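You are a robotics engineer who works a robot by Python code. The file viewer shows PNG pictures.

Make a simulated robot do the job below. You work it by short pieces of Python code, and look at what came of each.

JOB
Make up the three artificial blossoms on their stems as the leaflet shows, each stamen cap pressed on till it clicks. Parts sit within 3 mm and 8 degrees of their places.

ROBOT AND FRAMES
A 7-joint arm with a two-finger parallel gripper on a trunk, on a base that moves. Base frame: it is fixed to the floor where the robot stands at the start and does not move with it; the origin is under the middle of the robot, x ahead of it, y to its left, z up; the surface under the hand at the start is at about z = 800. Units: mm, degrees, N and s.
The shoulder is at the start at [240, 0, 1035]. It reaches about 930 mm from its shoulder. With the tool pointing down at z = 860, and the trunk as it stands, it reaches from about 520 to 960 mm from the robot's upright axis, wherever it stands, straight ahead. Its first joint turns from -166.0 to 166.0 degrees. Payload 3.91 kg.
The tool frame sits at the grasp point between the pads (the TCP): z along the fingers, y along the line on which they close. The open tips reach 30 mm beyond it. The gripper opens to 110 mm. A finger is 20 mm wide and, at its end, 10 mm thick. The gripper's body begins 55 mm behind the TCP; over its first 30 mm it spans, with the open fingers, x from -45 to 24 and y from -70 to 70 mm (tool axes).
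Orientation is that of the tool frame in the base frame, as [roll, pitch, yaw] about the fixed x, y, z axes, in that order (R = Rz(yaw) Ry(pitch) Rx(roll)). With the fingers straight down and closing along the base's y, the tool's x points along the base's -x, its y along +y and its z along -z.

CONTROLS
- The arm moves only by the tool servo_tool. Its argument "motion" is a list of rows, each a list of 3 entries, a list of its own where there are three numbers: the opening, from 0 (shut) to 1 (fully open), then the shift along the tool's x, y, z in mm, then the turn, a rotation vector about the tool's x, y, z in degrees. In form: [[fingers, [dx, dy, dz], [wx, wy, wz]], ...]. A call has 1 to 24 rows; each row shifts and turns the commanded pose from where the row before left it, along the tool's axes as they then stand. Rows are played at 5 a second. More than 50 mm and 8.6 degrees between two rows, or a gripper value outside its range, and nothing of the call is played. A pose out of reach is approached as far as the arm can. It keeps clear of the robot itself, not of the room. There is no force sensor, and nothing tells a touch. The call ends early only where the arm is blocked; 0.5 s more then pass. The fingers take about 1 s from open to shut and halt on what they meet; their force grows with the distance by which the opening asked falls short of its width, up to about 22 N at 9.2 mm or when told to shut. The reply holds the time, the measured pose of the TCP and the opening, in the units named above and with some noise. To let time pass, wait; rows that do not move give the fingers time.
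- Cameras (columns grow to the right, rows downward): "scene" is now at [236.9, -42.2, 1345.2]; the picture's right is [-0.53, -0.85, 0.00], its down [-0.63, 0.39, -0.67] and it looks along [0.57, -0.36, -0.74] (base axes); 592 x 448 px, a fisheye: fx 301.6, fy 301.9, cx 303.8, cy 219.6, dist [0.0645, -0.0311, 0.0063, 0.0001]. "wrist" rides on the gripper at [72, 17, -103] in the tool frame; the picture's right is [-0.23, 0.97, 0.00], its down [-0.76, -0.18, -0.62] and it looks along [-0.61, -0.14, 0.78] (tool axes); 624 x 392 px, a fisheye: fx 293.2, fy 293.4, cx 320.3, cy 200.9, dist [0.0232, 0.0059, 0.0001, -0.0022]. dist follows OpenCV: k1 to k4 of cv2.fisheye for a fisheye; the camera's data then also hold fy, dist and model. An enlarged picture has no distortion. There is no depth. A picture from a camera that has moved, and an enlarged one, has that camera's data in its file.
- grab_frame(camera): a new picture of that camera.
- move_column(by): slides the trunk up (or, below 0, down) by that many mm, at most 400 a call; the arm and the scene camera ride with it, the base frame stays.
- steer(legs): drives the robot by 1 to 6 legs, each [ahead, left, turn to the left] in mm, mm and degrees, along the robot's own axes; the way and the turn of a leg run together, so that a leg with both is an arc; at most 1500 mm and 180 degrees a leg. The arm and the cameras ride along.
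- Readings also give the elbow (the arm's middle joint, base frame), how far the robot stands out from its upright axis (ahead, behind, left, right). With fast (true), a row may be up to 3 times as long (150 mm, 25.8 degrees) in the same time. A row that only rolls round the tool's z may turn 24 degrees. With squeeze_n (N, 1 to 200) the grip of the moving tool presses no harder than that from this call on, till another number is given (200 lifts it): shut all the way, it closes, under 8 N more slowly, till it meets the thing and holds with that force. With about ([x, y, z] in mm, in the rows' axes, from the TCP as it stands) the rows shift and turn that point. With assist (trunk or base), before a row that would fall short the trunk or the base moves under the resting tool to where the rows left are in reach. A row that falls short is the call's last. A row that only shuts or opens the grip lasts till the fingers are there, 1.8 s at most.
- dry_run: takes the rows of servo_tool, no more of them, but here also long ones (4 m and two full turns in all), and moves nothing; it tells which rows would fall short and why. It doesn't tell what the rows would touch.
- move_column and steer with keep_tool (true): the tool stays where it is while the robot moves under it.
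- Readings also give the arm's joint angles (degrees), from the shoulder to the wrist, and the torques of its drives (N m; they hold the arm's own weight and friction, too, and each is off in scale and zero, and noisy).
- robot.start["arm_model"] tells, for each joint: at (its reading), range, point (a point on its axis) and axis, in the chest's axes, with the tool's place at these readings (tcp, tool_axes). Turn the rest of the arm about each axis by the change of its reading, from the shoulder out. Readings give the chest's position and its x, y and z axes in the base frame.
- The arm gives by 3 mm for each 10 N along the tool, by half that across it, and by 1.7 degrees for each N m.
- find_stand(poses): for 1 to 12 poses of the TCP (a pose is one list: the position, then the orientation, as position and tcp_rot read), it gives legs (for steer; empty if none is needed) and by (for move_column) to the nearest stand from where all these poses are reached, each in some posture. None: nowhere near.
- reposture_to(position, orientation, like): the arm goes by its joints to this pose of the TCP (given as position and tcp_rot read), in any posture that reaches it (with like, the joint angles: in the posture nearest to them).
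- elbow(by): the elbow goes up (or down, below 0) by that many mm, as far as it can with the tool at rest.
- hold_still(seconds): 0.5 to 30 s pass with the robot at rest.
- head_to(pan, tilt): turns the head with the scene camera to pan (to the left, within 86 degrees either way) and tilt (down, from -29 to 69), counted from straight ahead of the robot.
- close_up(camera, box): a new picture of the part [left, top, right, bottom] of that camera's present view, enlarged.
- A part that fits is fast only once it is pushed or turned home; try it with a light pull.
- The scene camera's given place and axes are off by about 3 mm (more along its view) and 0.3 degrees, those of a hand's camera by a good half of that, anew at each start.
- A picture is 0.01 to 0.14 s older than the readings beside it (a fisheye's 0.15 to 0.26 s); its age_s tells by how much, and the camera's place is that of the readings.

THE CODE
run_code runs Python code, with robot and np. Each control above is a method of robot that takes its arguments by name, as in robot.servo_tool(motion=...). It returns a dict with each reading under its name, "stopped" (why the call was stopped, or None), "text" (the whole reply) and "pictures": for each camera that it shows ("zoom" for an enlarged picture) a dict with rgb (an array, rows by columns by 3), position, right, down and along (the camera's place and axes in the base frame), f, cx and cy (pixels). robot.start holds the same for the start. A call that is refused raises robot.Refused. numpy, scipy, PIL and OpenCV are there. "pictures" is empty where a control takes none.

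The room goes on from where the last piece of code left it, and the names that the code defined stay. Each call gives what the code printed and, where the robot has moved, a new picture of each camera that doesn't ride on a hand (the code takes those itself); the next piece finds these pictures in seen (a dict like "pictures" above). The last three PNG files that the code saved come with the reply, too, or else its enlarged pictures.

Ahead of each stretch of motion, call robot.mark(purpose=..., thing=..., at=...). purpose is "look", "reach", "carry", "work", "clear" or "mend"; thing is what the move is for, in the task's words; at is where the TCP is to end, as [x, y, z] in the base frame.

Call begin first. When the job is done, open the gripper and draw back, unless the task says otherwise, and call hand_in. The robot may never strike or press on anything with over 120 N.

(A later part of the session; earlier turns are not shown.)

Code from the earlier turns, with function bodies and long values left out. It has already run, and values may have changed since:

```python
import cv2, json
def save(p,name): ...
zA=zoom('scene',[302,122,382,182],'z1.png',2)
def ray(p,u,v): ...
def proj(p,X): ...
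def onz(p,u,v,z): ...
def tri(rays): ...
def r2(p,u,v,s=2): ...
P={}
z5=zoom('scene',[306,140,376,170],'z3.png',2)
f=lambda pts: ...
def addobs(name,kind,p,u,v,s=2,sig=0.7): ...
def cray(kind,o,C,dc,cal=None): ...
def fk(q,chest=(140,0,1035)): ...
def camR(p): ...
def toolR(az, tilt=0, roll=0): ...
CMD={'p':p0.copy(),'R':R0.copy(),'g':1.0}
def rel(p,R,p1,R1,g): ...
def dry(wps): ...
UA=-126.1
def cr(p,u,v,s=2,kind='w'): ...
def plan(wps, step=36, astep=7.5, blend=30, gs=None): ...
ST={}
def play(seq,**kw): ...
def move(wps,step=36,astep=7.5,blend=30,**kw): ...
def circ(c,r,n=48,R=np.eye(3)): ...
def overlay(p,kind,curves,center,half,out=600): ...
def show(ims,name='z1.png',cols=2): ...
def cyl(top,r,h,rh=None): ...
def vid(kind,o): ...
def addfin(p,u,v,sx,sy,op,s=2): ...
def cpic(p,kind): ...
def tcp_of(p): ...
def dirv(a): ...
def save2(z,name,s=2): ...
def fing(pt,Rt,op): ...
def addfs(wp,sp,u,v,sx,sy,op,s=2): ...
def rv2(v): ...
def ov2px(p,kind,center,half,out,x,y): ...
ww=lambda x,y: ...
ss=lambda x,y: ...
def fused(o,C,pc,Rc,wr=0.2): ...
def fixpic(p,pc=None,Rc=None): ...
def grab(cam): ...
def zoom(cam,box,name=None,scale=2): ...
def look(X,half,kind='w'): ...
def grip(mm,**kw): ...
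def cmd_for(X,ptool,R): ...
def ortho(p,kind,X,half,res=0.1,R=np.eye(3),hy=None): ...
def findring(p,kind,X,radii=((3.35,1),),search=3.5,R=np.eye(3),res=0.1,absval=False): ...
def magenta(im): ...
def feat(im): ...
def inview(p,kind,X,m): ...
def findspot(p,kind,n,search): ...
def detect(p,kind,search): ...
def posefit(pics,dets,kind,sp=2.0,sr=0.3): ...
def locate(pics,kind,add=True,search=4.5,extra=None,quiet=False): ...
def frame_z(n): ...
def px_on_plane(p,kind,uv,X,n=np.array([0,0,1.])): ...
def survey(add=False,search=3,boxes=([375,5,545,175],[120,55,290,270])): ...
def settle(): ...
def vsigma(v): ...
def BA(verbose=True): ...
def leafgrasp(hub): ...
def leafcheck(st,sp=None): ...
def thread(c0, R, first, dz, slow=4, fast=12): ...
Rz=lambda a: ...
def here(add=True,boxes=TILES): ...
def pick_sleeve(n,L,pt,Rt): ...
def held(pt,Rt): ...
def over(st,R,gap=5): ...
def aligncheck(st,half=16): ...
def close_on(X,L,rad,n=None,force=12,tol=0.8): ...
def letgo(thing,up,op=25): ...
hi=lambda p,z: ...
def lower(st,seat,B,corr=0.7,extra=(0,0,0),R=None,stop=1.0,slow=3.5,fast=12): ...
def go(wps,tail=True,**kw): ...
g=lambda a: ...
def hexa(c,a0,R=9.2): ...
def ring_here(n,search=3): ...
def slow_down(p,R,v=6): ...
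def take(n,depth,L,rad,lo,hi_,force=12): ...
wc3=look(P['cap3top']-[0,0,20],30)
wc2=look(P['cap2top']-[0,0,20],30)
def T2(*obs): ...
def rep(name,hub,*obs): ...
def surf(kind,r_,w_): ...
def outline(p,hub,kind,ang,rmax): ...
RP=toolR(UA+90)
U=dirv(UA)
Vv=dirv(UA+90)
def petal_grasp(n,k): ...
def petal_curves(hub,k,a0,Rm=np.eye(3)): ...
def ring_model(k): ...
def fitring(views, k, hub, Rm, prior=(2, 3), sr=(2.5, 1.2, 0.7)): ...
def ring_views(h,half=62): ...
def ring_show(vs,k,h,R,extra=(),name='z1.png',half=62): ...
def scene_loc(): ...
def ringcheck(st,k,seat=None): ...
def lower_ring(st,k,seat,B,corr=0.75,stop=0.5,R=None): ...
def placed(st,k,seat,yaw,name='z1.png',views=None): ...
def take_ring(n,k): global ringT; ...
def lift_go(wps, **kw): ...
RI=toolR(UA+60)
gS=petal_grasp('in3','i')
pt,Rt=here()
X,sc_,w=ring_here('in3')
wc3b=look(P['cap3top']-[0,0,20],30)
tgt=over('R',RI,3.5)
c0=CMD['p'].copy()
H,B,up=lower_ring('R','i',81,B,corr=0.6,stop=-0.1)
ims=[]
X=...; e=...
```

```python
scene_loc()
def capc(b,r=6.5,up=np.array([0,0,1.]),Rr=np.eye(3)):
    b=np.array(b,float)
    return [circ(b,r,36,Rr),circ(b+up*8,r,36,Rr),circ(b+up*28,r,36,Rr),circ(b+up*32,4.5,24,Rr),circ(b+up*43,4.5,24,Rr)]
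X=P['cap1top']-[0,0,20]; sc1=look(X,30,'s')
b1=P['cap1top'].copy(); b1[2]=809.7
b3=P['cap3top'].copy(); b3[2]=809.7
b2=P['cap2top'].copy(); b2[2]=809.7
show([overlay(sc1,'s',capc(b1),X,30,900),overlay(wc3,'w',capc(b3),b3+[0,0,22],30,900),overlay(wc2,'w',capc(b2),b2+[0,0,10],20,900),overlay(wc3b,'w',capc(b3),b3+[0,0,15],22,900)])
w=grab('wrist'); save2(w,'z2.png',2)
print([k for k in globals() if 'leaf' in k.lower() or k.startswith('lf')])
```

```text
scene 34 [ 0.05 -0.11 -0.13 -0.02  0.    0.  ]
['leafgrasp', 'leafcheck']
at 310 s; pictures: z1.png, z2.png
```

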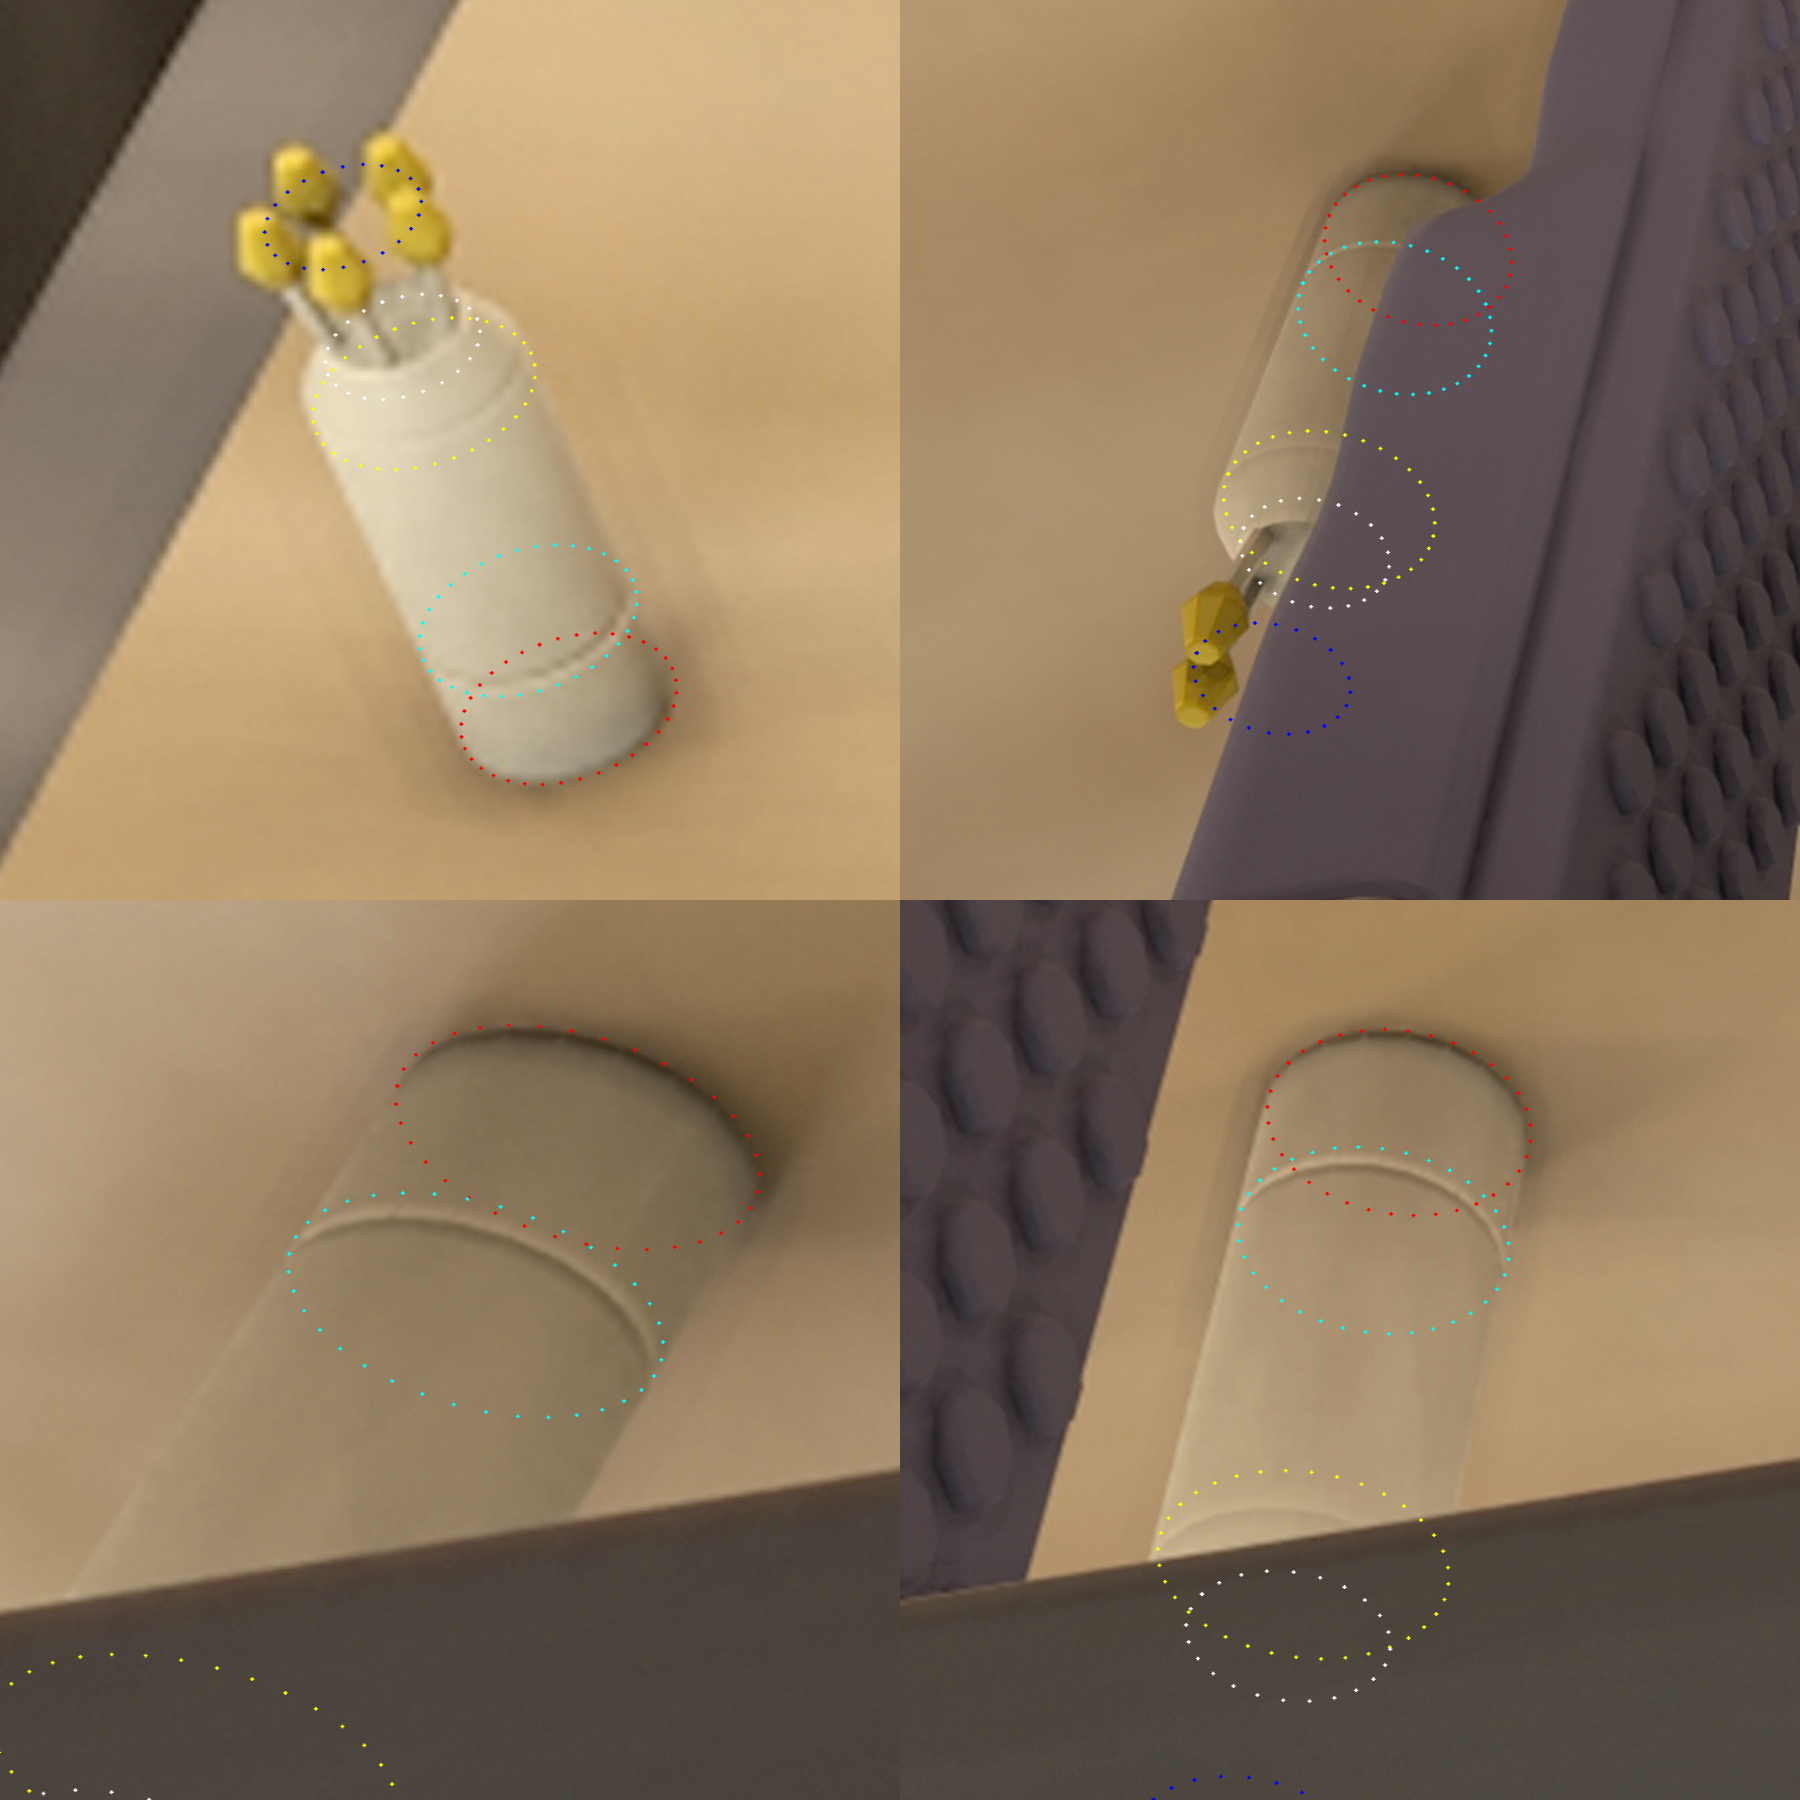

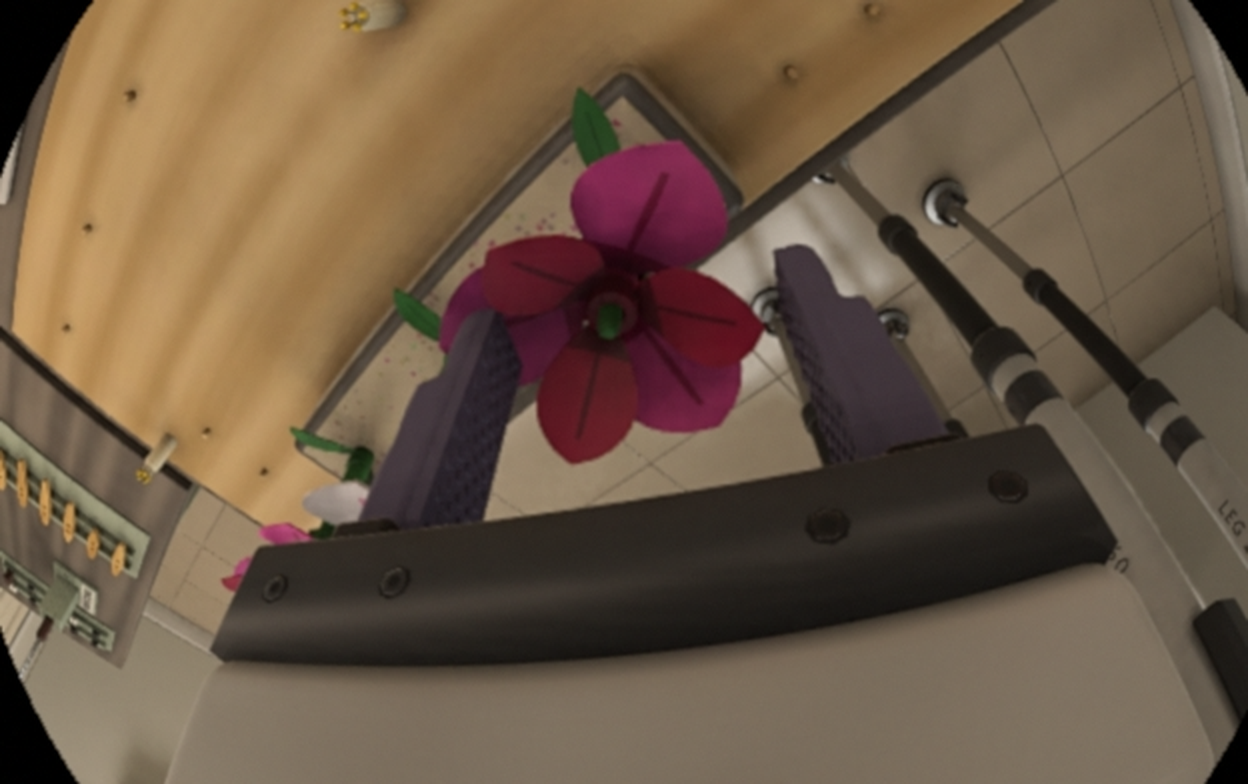

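```python
import os,glob
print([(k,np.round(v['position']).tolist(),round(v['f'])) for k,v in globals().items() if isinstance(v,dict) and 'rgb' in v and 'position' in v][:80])
print(sorted(glob.glob('*.png')))
pt,Rt=here(add=False)
wc2c=look(b2+[0,0,25],30); wc1c=look(b1+[0,0,25],30)
show([overlay(wc2c,'w',capc(b2),b2+[0,0,25],28,900),overlay(wc1c,'w',capc(b1),b1+[0,0,25],30,900)])
```

```text
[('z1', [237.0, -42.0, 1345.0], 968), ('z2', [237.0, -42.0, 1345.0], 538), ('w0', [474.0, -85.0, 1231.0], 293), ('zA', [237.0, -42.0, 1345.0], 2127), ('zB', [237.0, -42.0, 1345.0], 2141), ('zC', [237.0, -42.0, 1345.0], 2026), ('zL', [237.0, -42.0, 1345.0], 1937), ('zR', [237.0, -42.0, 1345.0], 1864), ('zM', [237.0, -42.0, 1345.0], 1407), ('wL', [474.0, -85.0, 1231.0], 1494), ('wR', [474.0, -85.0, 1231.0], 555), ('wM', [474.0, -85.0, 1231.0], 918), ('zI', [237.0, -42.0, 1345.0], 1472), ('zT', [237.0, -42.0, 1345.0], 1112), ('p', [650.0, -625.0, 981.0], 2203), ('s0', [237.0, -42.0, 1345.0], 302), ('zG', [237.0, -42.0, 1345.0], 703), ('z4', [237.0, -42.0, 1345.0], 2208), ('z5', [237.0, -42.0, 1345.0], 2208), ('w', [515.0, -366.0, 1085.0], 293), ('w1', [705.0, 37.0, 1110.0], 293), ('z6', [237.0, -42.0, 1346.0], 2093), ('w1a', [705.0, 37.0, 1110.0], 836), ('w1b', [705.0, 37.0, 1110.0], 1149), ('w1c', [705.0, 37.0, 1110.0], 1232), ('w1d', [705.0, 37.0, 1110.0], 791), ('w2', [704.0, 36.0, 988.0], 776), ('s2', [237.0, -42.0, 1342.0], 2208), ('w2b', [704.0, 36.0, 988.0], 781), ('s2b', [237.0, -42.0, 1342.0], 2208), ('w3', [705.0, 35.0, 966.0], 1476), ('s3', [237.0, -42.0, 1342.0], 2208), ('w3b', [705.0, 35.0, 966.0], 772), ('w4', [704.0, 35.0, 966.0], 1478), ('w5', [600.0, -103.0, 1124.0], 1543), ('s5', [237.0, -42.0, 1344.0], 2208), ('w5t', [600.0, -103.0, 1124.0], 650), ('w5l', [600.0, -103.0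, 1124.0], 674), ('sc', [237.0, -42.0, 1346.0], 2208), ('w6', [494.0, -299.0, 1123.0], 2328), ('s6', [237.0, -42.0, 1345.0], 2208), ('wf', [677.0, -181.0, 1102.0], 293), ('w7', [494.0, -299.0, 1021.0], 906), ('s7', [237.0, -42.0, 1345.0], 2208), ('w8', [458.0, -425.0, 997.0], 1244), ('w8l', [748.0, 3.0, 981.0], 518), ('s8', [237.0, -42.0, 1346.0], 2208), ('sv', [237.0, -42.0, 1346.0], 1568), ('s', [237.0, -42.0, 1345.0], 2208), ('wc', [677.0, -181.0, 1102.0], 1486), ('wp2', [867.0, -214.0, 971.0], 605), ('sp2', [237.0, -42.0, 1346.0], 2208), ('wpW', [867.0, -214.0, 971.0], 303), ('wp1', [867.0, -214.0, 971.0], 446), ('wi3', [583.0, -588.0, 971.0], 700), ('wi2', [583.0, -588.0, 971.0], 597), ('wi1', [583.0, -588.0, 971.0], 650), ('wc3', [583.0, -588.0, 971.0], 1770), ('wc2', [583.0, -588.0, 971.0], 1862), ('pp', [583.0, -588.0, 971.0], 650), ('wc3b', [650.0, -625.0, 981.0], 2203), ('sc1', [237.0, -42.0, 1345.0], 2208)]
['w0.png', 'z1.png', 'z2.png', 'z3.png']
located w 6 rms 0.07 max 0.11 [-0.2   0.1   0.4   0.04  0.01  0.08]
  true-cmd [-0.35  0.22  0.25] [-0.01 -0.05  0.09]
at 310 s; pictures: z1.png
```

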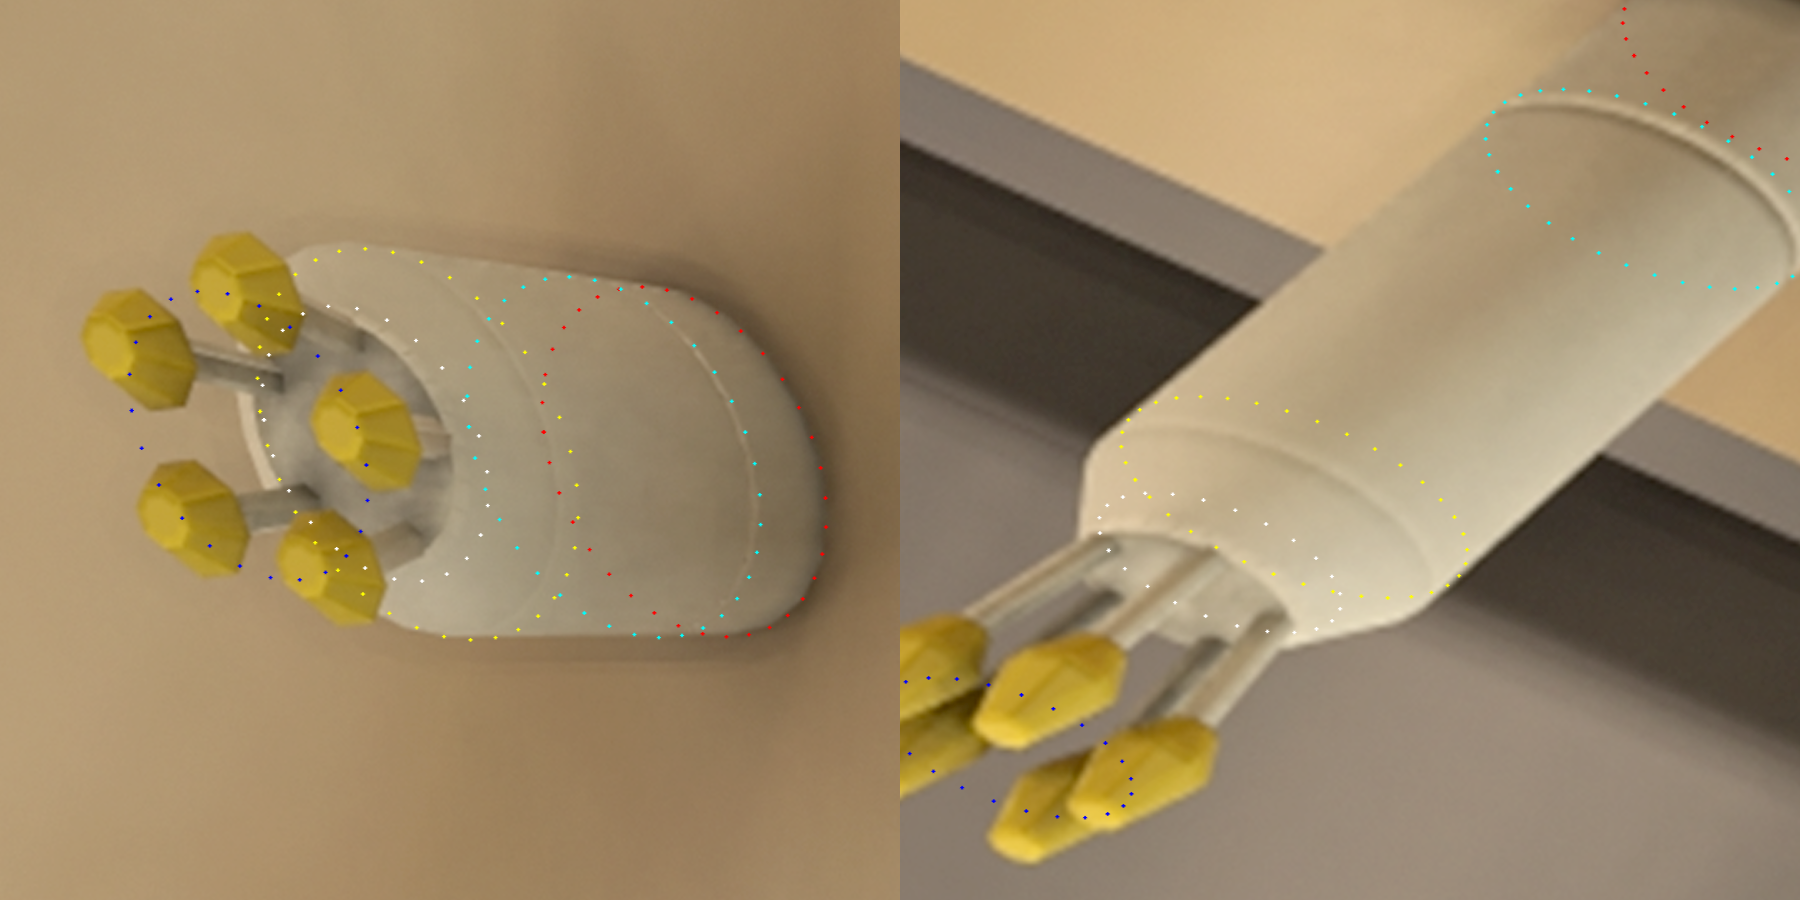

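```python
def anth(p,kind,center,half,out,pts,b,z=46):
    Q=np.array([px_on_plane(p,kind,ov2px(p,kind,center,half,out,x,y),b+[0,0,z]) for x,y in pts])
    c=Q.mean(0) if len(pts)==5 else b+[0,0,z]
    a=np.degrees(np.arctan2(Q[:,1]-c[1],Q[:,0]-c[0])); print('centre-b',c-b,'r',np.linalg.norm((Q-c)[:,:2],axis=1),'board angles mod72',(a-UA)%72)
anth(wc2c,'w',b2+[0,0,25],28,900,[(215,283),(110,345),(165,513),(303,567),(338,428)],b2)
anth(wc1c,'w',b1+[0,0,25],30,900,[(105,728),(195,812),(120,845)],b1)
anth(sc1,'s',P['cap1top']-[0,0,20],30,900,[(293,155),(383,143),(403,203),(329,246),(256,217)],b1)
anth(wc3,'w',b3+[0,0,22],30,900,[(306,652),(294,716)],b3)
ims=[cv2.resize(globals()[k]['rgb'],(600,int(600*globals()[k]['rgb'].shape[0]/globals()[k]['rgb'].shape[1]))) for k in ['z1','zA','zB','zC','z4','z5']]
ims=[np.vstack([i,np.zeros((max(0,600-i.shape[0]),600,3),np.uint8)])[:600] for i in ims]
show(ims,cols=3)
```

```text
centre-b [-0.6  -0.32 46.  ] r [4.57 4.42 4.38 4.54 4.45] board angles mod72 [30.88 29.94 29.74 28.99 29.13]
centre-b [ 0.  0. 46.] r [7.26 5.92 3.13] board angles mod72 [67.95 21.32 32.65]
centre-b [-1.27 -0.05 46.  ] r [4.66 4.59 4.54 4.67 4.47] board angles mod72 [68.32  0.04 64.96  0.23 67.74]
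centre-b [ 0.  0. 46.] r [5.43 3.76] board angles mod72 [14.36 10.76]
at 310 s; pictures: z1.png
```

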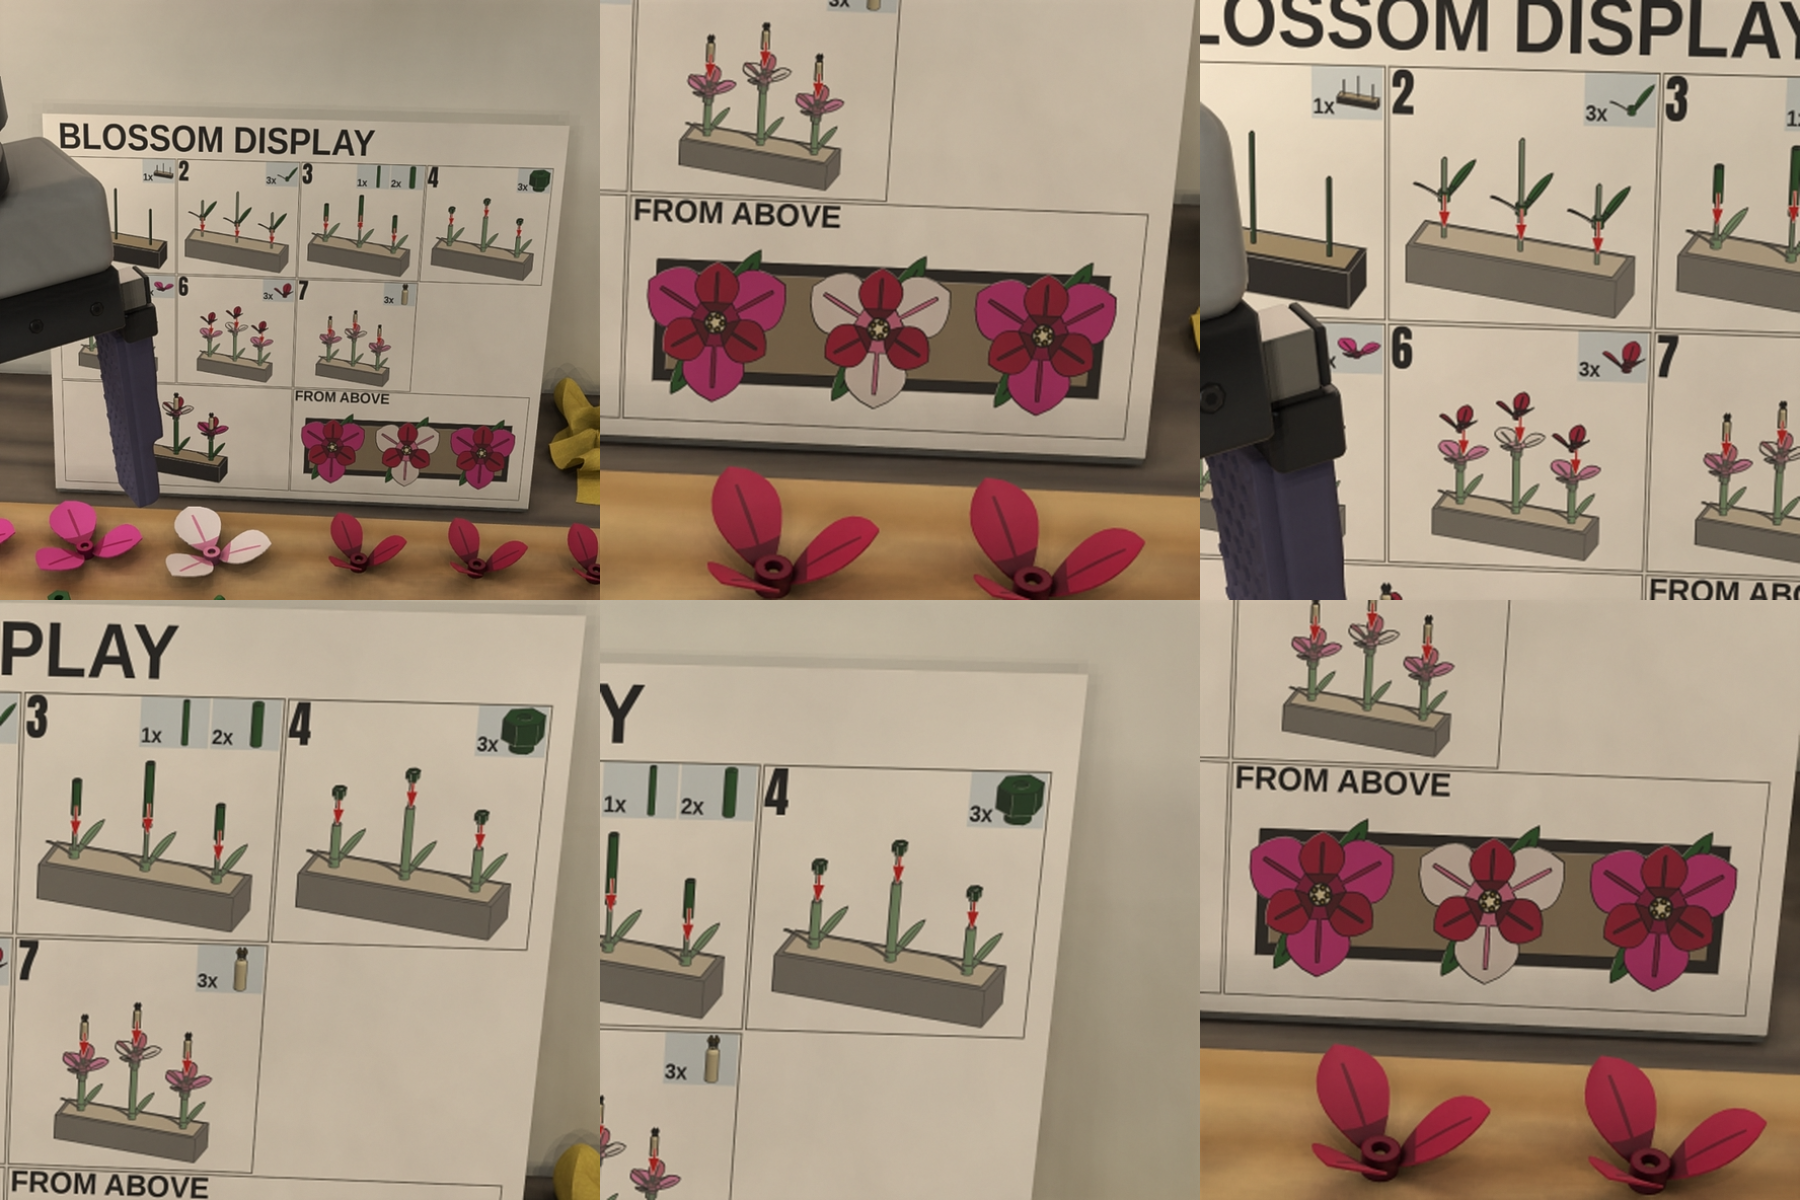

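```python
def crop(p,cx,cy,h,out=450):
    s=out/(2*h); M=np.array([[s,0,out/2-s*cx],[0,s,out/2-s*cy]])
    return cv2.warpAffine(p['rgb'],M,(out,out),flags=cv2.INTER_LANCZOS4)
k=z5['rgb'].shape[1]/600; print(z5['rgb'].shape,zA['rgb'].shape)
ims=[crop(z5,x*k,y*k,22,560) for x,y in[(120,294),(288,301),(459,308)]]+[crop(zA,x*k,y*k,22,560) for x,y in[(115,323),(278,329),(443,336)]]
show(ims,cols=3)
```

```text
(592, 592, 3) (592, 592, 3)
at 310 s; pictures: z1.png
```

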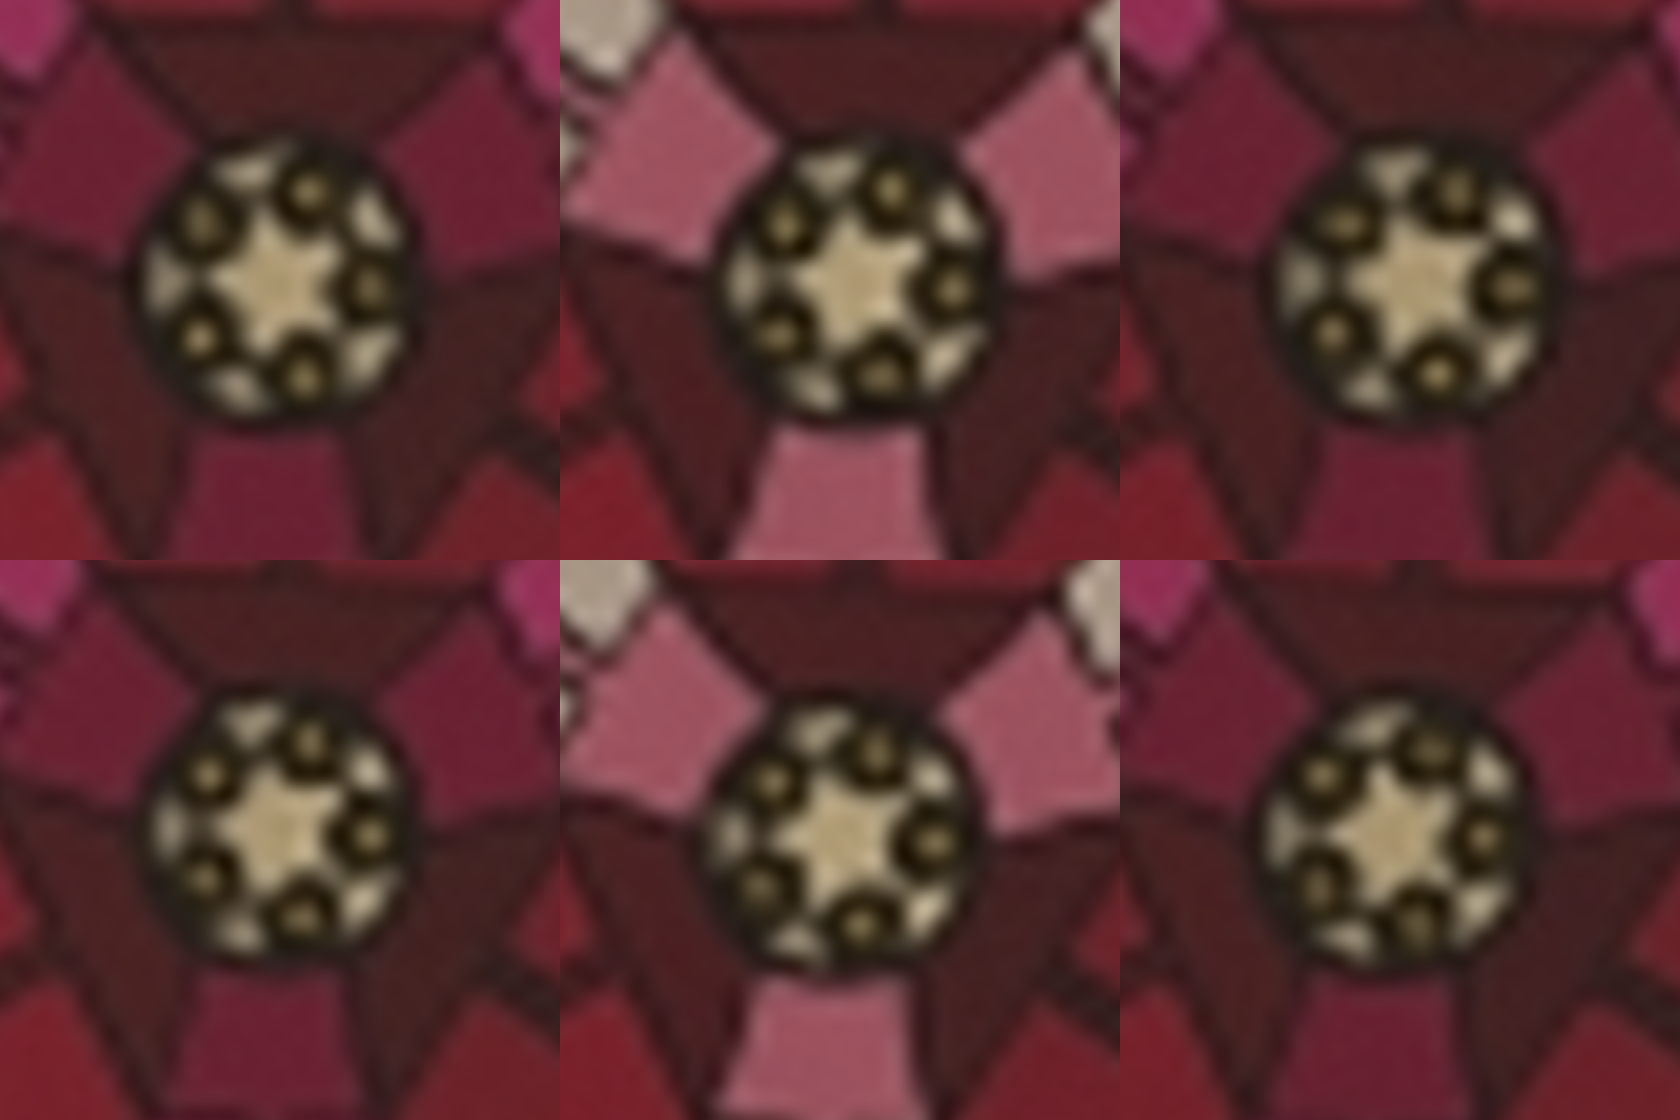

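```python
from scipy.optimize import minimize
AG=dict(r=4.4,z0=39.8,z1=42.0,z2=46.0,w=2.0)
def anth_pts(g=None):
    g=g or AG; L=[]
    for k in range(5):
        c=g['r']*dirv(72*k)
        L.append(np.vstack([circ(c+[0,0,g['z0']],0.8,8)[:-1],circ(c+[0,0,g['z1']],g['w'],8)[:-1],circ(c+[0,0,g['z2']],0.8,8)[:-1]]))
    return L
def ymask(p):
    im=p['rgb'].astype(np.float32)+4; v=np.log(im[...,1]/im[...,2]); rg=np.log(im[...,0]/im[...,1])
    return (np.clip((v-0.55)/0.3,0,1)*(rg<0.55)).astype(np.float32)
def anth_cost(data,b,Rm,g=None):
    tot=0
    for q,m,o,s in data:
        im=np.zeros(m.shape,np.uint8)
        for A in anth_pts(g):
            uv=(proj(q,b+A@Rm.T)-o)*s; cv2.fillConvexPoly(im,cv2.convexHull(np.round(uv*16).astype(np.int32)),255,cv2.LINE_AA,4)
        tot+=((cv2.GaussianBlur(im.astype(np.float32)/255,(0,0),2)-m)**2).sum()/1e4
    return tot
def anth_data(views,b,up=np.array([0,0,1.])):
    D=[]
    for p,kind in views:
        q=cpic(p,kind); c=b+43*up; sc_=q['f']/((c-q['position'])@q['along']); s=10/sc_; o=proj(q,c)-130/s
        m=cv2.warpAffine(ymask(p),np.array([[s,0,-o[0]*s],[0,s,-o[1]*s]]),(260,260),flags=cv2.INTER_LINEAR)
        D.append((q,cv2.GaussianBlur(m,(0,0),2),o,s))
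    return D
def fitanth(views,b,Rm0=np.eye(3),freez=False):
    D=anth_data(views,b,Rm0[:,2]); f=lambda x:anth_cost(D,b+[x[0],x[1],x[3] if freez else 0],Rm0@Rz(UA+x[2]*10))
    best=None
    for y in np.arange(0,7.2,1.2):
        x0=np.array([0,0,y,0.]); r=minimize(f,x0,method='Nelder-Mead',options=dict(initial_simplex=np.vstack([x0,x0+np.eye(4)*0.8]),xatol=0.03,fatol=1e-4))
        if best is None or r.fun<best.fun: best=r
    x=best.x; print('anthers: shift',x[:2],'dz %.2f'%(x[3]*freez),'yaw %.1f'%((x[2]*10+36)%72-36),'cost %.3f'%best.fun)
    return b+[x[0],x[1],x[3]*freez],(x[2]*10+36)%72-36
def capm(b,yaw,Rm=np.eye(3)):
    R_=Rm@Rz(UA+yaw); up=Rm[:,2]
    return [circ(b,6.5,36,Rm),circ(b+up*9,6.5,36,Rm),circ(b+up*30,6.5,36,Rm),circ(b+up*34.5,4.0,24,Rm),np.vstack([b+A[8:]@R_.T for A in anth_pts()])]
B1,y1=fitanth([(sc1,'s'),(wc1c,'w')],b1,freez=True)
B2,y2=fitanth([(wc2c,'w')],b2)
B3,y3=fitanth([(wc3,'w')],b3)
show([overlay(sc1,'s',capm(B1,y1),b1+[0,0,23],30,800),overlay(wc1c,'w',capm(B1,y1),b1+[0,0,25],36,800),overlay(wc2c,'w',capm(B2,y2),b2+[0,0,25],28,800),overlay(wc3,'w',capm(B3,y3),b3+[0,0,25],28,800)])
```

```text
anthers: shift [0.16 0.04] dz -0.44 yaw -1.6 cost 0.081
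anthers: shift [-0.09 -0.17] dz 0.00 yaw 29.7 cost 0.023
anthers: shift [ 0.45 -0.7 ] dz 0.00 yaw 31.0 cost 0.434
at 310 s; pictures: z1.png
```

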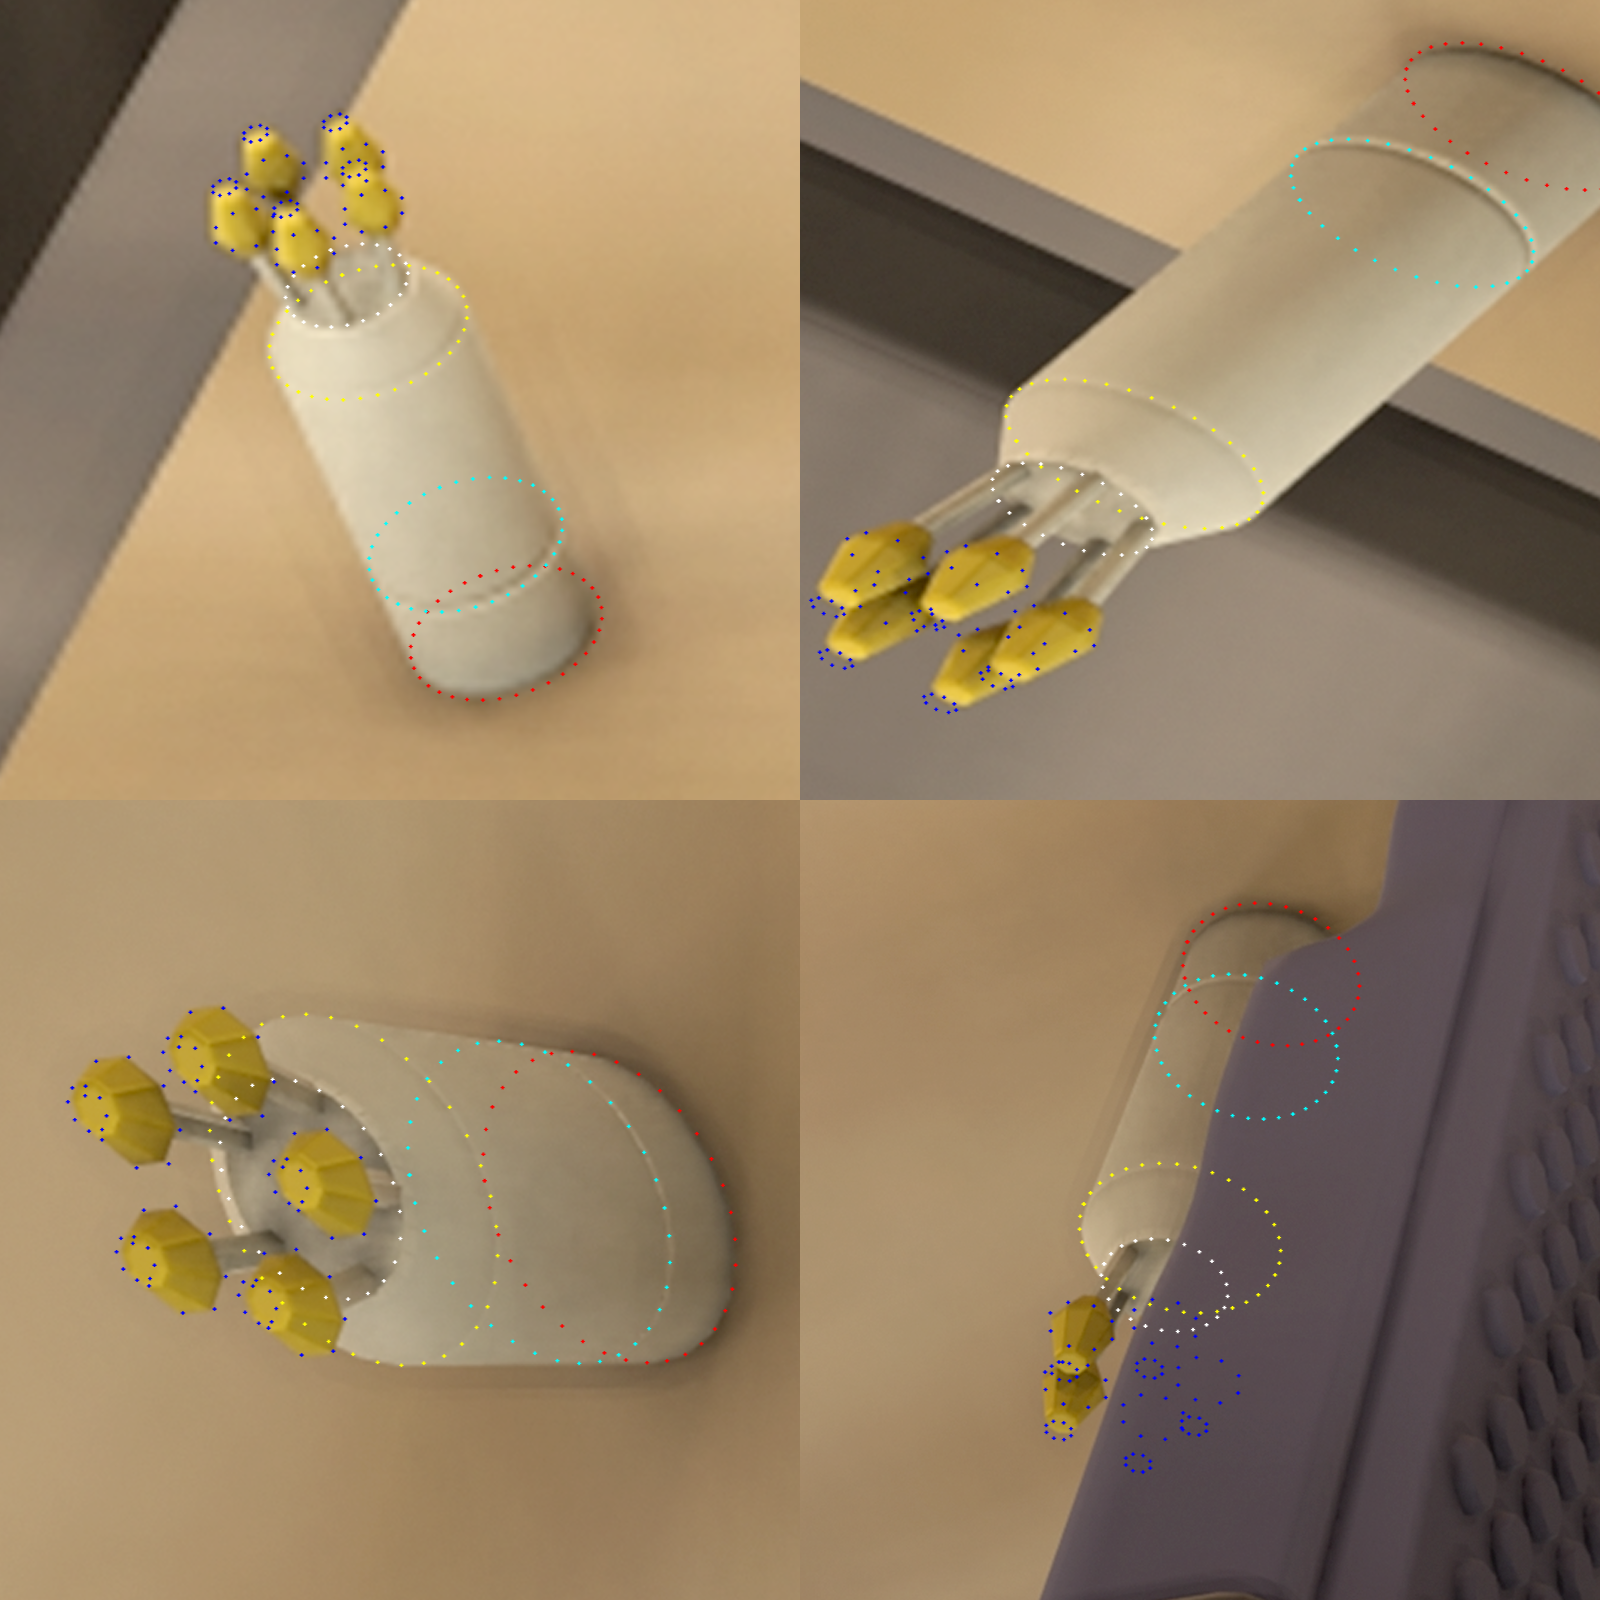

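```python
AG.update(z0=39.5,z1=41.5,z2=45.4)
RG3=toolR(UA+91); TIP=16
g3=cmd_for(B3+[0,0,TIP],[0,0,30],RG3); print(g3)
hov=g3+[0,0,42]
c=CMD['p'].copy()
wps=[(hi(c,1025),RI,69),(hi(c*0.35+hov*0.65,1010),toolR(UA+82),44),(hi(hov,945),RG3,36),(hov,RG3,36)]
print(dry([w[:2] for w in wps]+[(g3,RG3)]))
seq=plan(wps)
for p_,R_,g_ in seq: print(np.round(p_),round(g_*110),'dist to R axis',round(np.linalg.norm((p_-P['stemR'])[:2])))
```

```text
[ 574.9  -464.44  856.01]
every row is in reach
[ 501. -293.  996.] 69 dist to R axis 8
[ 505. -301. 1020.] 68 dist to R axis 13
[ 517. -330. 1020.] 61 dist to R axis 42
[ 531. -362. 1016.] 54 dist to R axis 77
[ 544. -394. 1010.] 46 dist to R axis 111
[ 556. -421.  992.] 42 dist to R axis 140
[ 566. -444.  968.] 39 dist to R axis 165
[ 574. -462.  939.] 36 dist to R axis 184
[ 575. -464.  912.] 36 dist to R axis 188
[ 575. -464.  898.] 36 dist to R axis 188
at 310 s; pictures: scene
```

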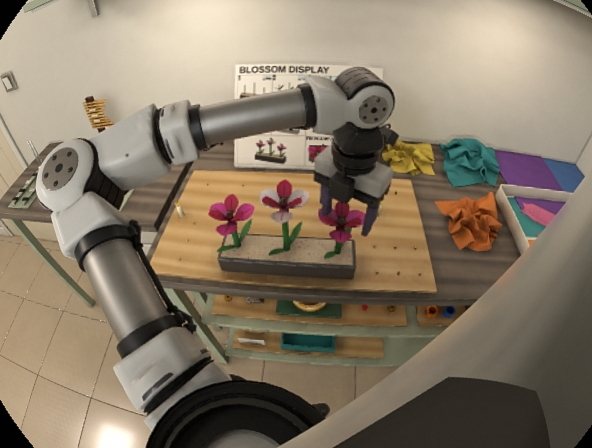

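```python
robot.mark(purpose='clear',thing='right blossom',at=hi(c,1040).tolist())
wps=[(hi(c,1040),RI,69),(hi(c*0.35+hov*0.65,1015),toolR(UA+82),44),(hi(hov,950),RG3,36),(hov+[0,0,5],RG3,36)]
seq=plan(wps,blend=22); seq+=[(hov+[0,0,z],RG3,36/110) for z in(2,0.6,0)]
for p_,R_,g_ in seq[:5]: print(np.round(p_))
robot.mark(purpose='reach',thing='stamen cap for the right blossom',at=g3.tolist())
play(seq); settle()
ST['V']=np.zeros(6)
def capcheck(b,half=30):
    pt,Rt=here(add=False); scene_loc()
    w=look(b+[0,0,25],half*1.15); s=look(b+[0,0,25],half*1.15,'s'); ST.update(wv=w,sv=s)
    Bn,y=fitanth([(w,'w'),(s,'s')],b)
    print('cap bottom in tool',Rt.T@(Bn-pt))
    cv=capm(Bn,y)+fing(pt,Rt,ST['r']['opening'])
    show([overlay(w,'w',cv,b+[0,0,25],half,850),overlay(s,'s',cv,b+[0,0,25],half,850)]); return Bn,y
B3,y3=capcheck(B3)
```

```text
[ 501. -293.  995.]
[ 501. -293. 1022.]
[ 510. -313. 1035.]
[ 523. -343. 1029.]
[ 535. -373. 1022.]
t 312.9 rows 14 cmd [ 574.9  -464.44  898.01] cam-cmd [-1.14  0.28 -0.8 ] [ 0.18 -0.29 -0.38] read-cmd [-0.5   0.54  0.49] open 36.5 
   q [11.3, 104.7, 95.8, 85.9, 75.2, 85.5, -60.7] tq [0.29, 18.2, -8.51, -1.49, 0.13, -0.09, -0.18]
no landmarks
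  true-cmd [-0.14  0.05 -0.08] [ 0.06 -0.1  -0.13]
  scene 31 [-0.02 -0.04 -0.01 -0.01  0.    0.  ]
anthers: shift [ 0.44 -0.4 ] dz 0.00 yaw 28.9 cost 0.150
cap bottom in tool [ 0.67  0.2  87.92]
at 313 s; pictures: scene, z1.png
```

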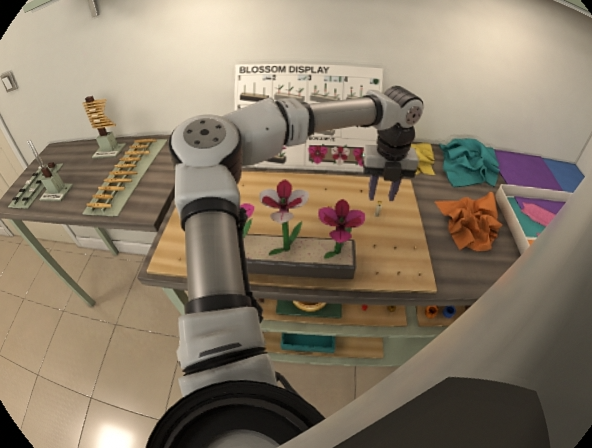

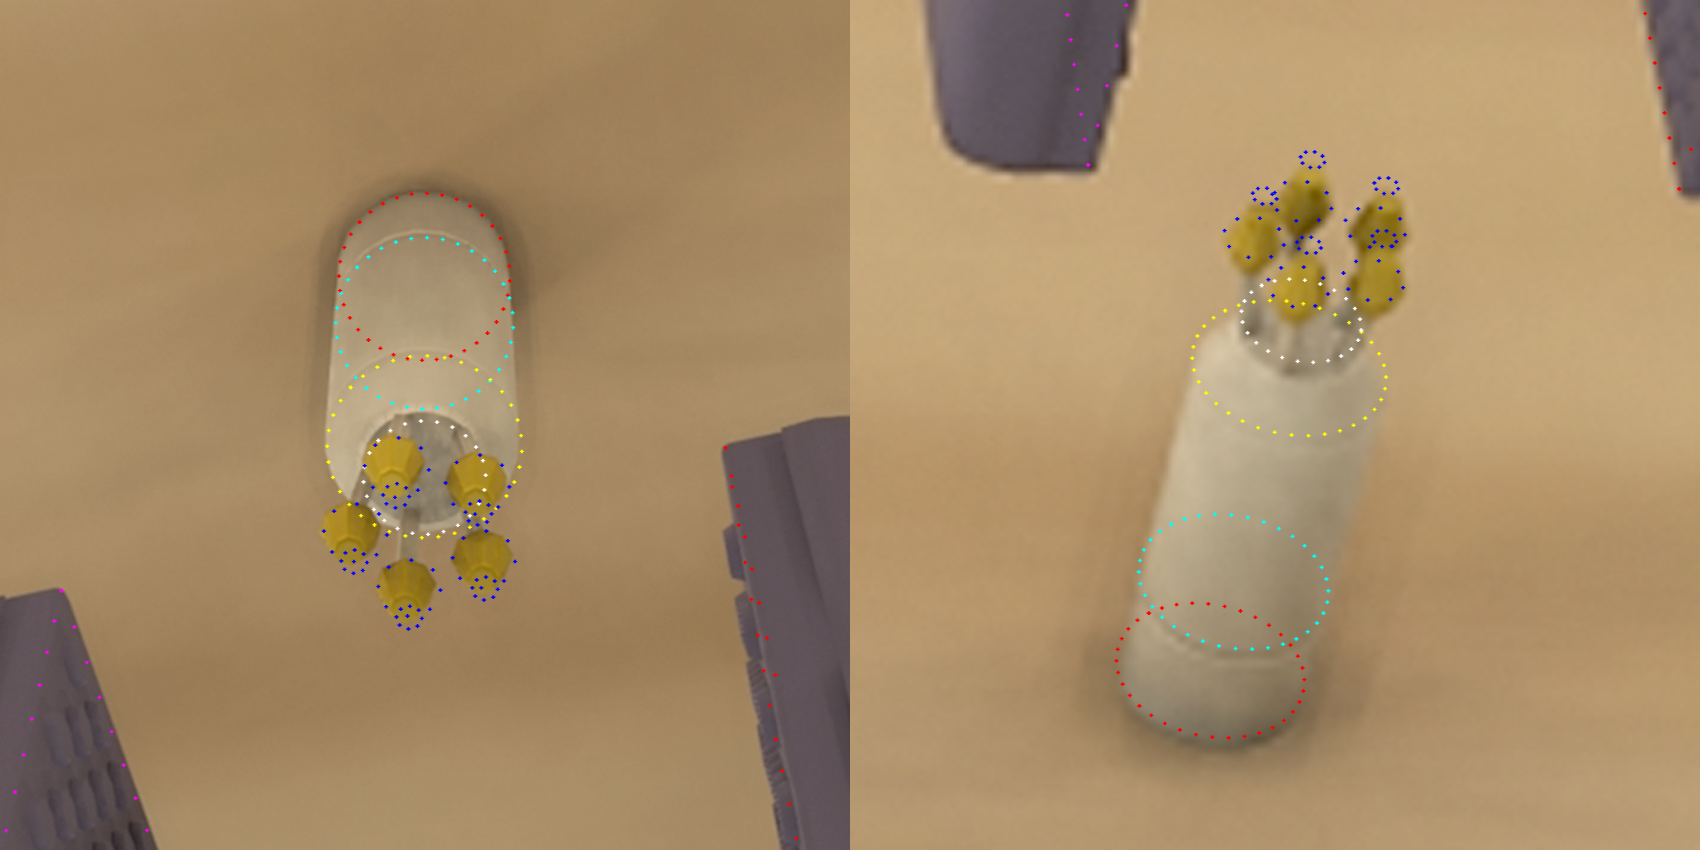

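```python
AG.update(z0=39.3,z1=41.3,z2=45.0)
B3,y3=fitanth([(ST['wv'],'w'),(ST['sv'],'s')],B3,freez=True); print(B3)
g3=cmd_for(B3+[0,0,TIP],[0,0,30],RG3)-ST['off']*[0.5,0.5,0]
def slow_down2(p,R,g1,v=7):
    c0=CMD['p'].copy(); g0=CMD['g']; L=np.linalg.norm(p-c0); n=max(2,int(np.ceil(L/v))+1)
    w=np.minimum(1,np.minimum(np.arange(1,n+1),np.arange(n,0,-1))/2); s=np.cumsum(w)/w.sum()
    play([(c0+(p-c0)*[min(1,2*k),min(1,2*k),k],R,g0+(g1/110-g0)*min(1,k*1.3)) for k in s]); return settle()
slow_down2(g3,RG3,26)
def capcheck(b,half=30):
    pt,Rt=here(add=False); scene_loc()
    w=look(b+[0,0,25],half*1.15); s=look(b+[0,0,25],half*1.15,'s'); ST.update(wv=w,sv=s)
    Bn,y=fitanth([(w,'w'),(s,'s')],b,freez=True)
    print('cap bottom in tool',Rt.T@(Bn-pt))
    cv=capm(Bn,y)+fing(pt,Rt,ST['r']['opening'])
    show([overlay(w,'w',cv,b+[0,0,25],half,850),overlay(s,'s',cv,b+[0,0,25],half,850)]); return Bn,y
B3n,y3=capcheck(B3)
```

```text
anthers: shift [-0.08  0.07] dz -0.46 yaw 28.8 cost 0.061
[ 574.88 -464.8   809.24]
t 315.6 rows 8 cmd [ 575.34 -464.8   855.55] cam-cmd [-1.05  0.91 -2.79] [ 0.24 -0.18 -0.09] read-cmd [-1.54 -0.4  -1.45] open 27.5 
   q [11.7, 101.5, 98.8, 86.5, 78.0, 82.2, -61.3] tq [0.5, 19.0, -8.66, -1.47, 0.03, 0.03, -0.13]
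located w 1 rms 0.0 max 0.0 [-0.47  0.03  0.06  0.01  0.02  0.08]
  true-cmd [-0.71  0.17 -0.37] [ 0.09 -0.05  0.04]
  scene 31 [-0.03 -0.03  0.01 -0.    0.    0.  ]
anthers: shift [-0.76  0.66] dz 0.84 yaw 28.7 cost 0.033
cap bottom in tool [-0.39 -0.27 44.79]
at 316 s; pictures: scene, z1.png
```

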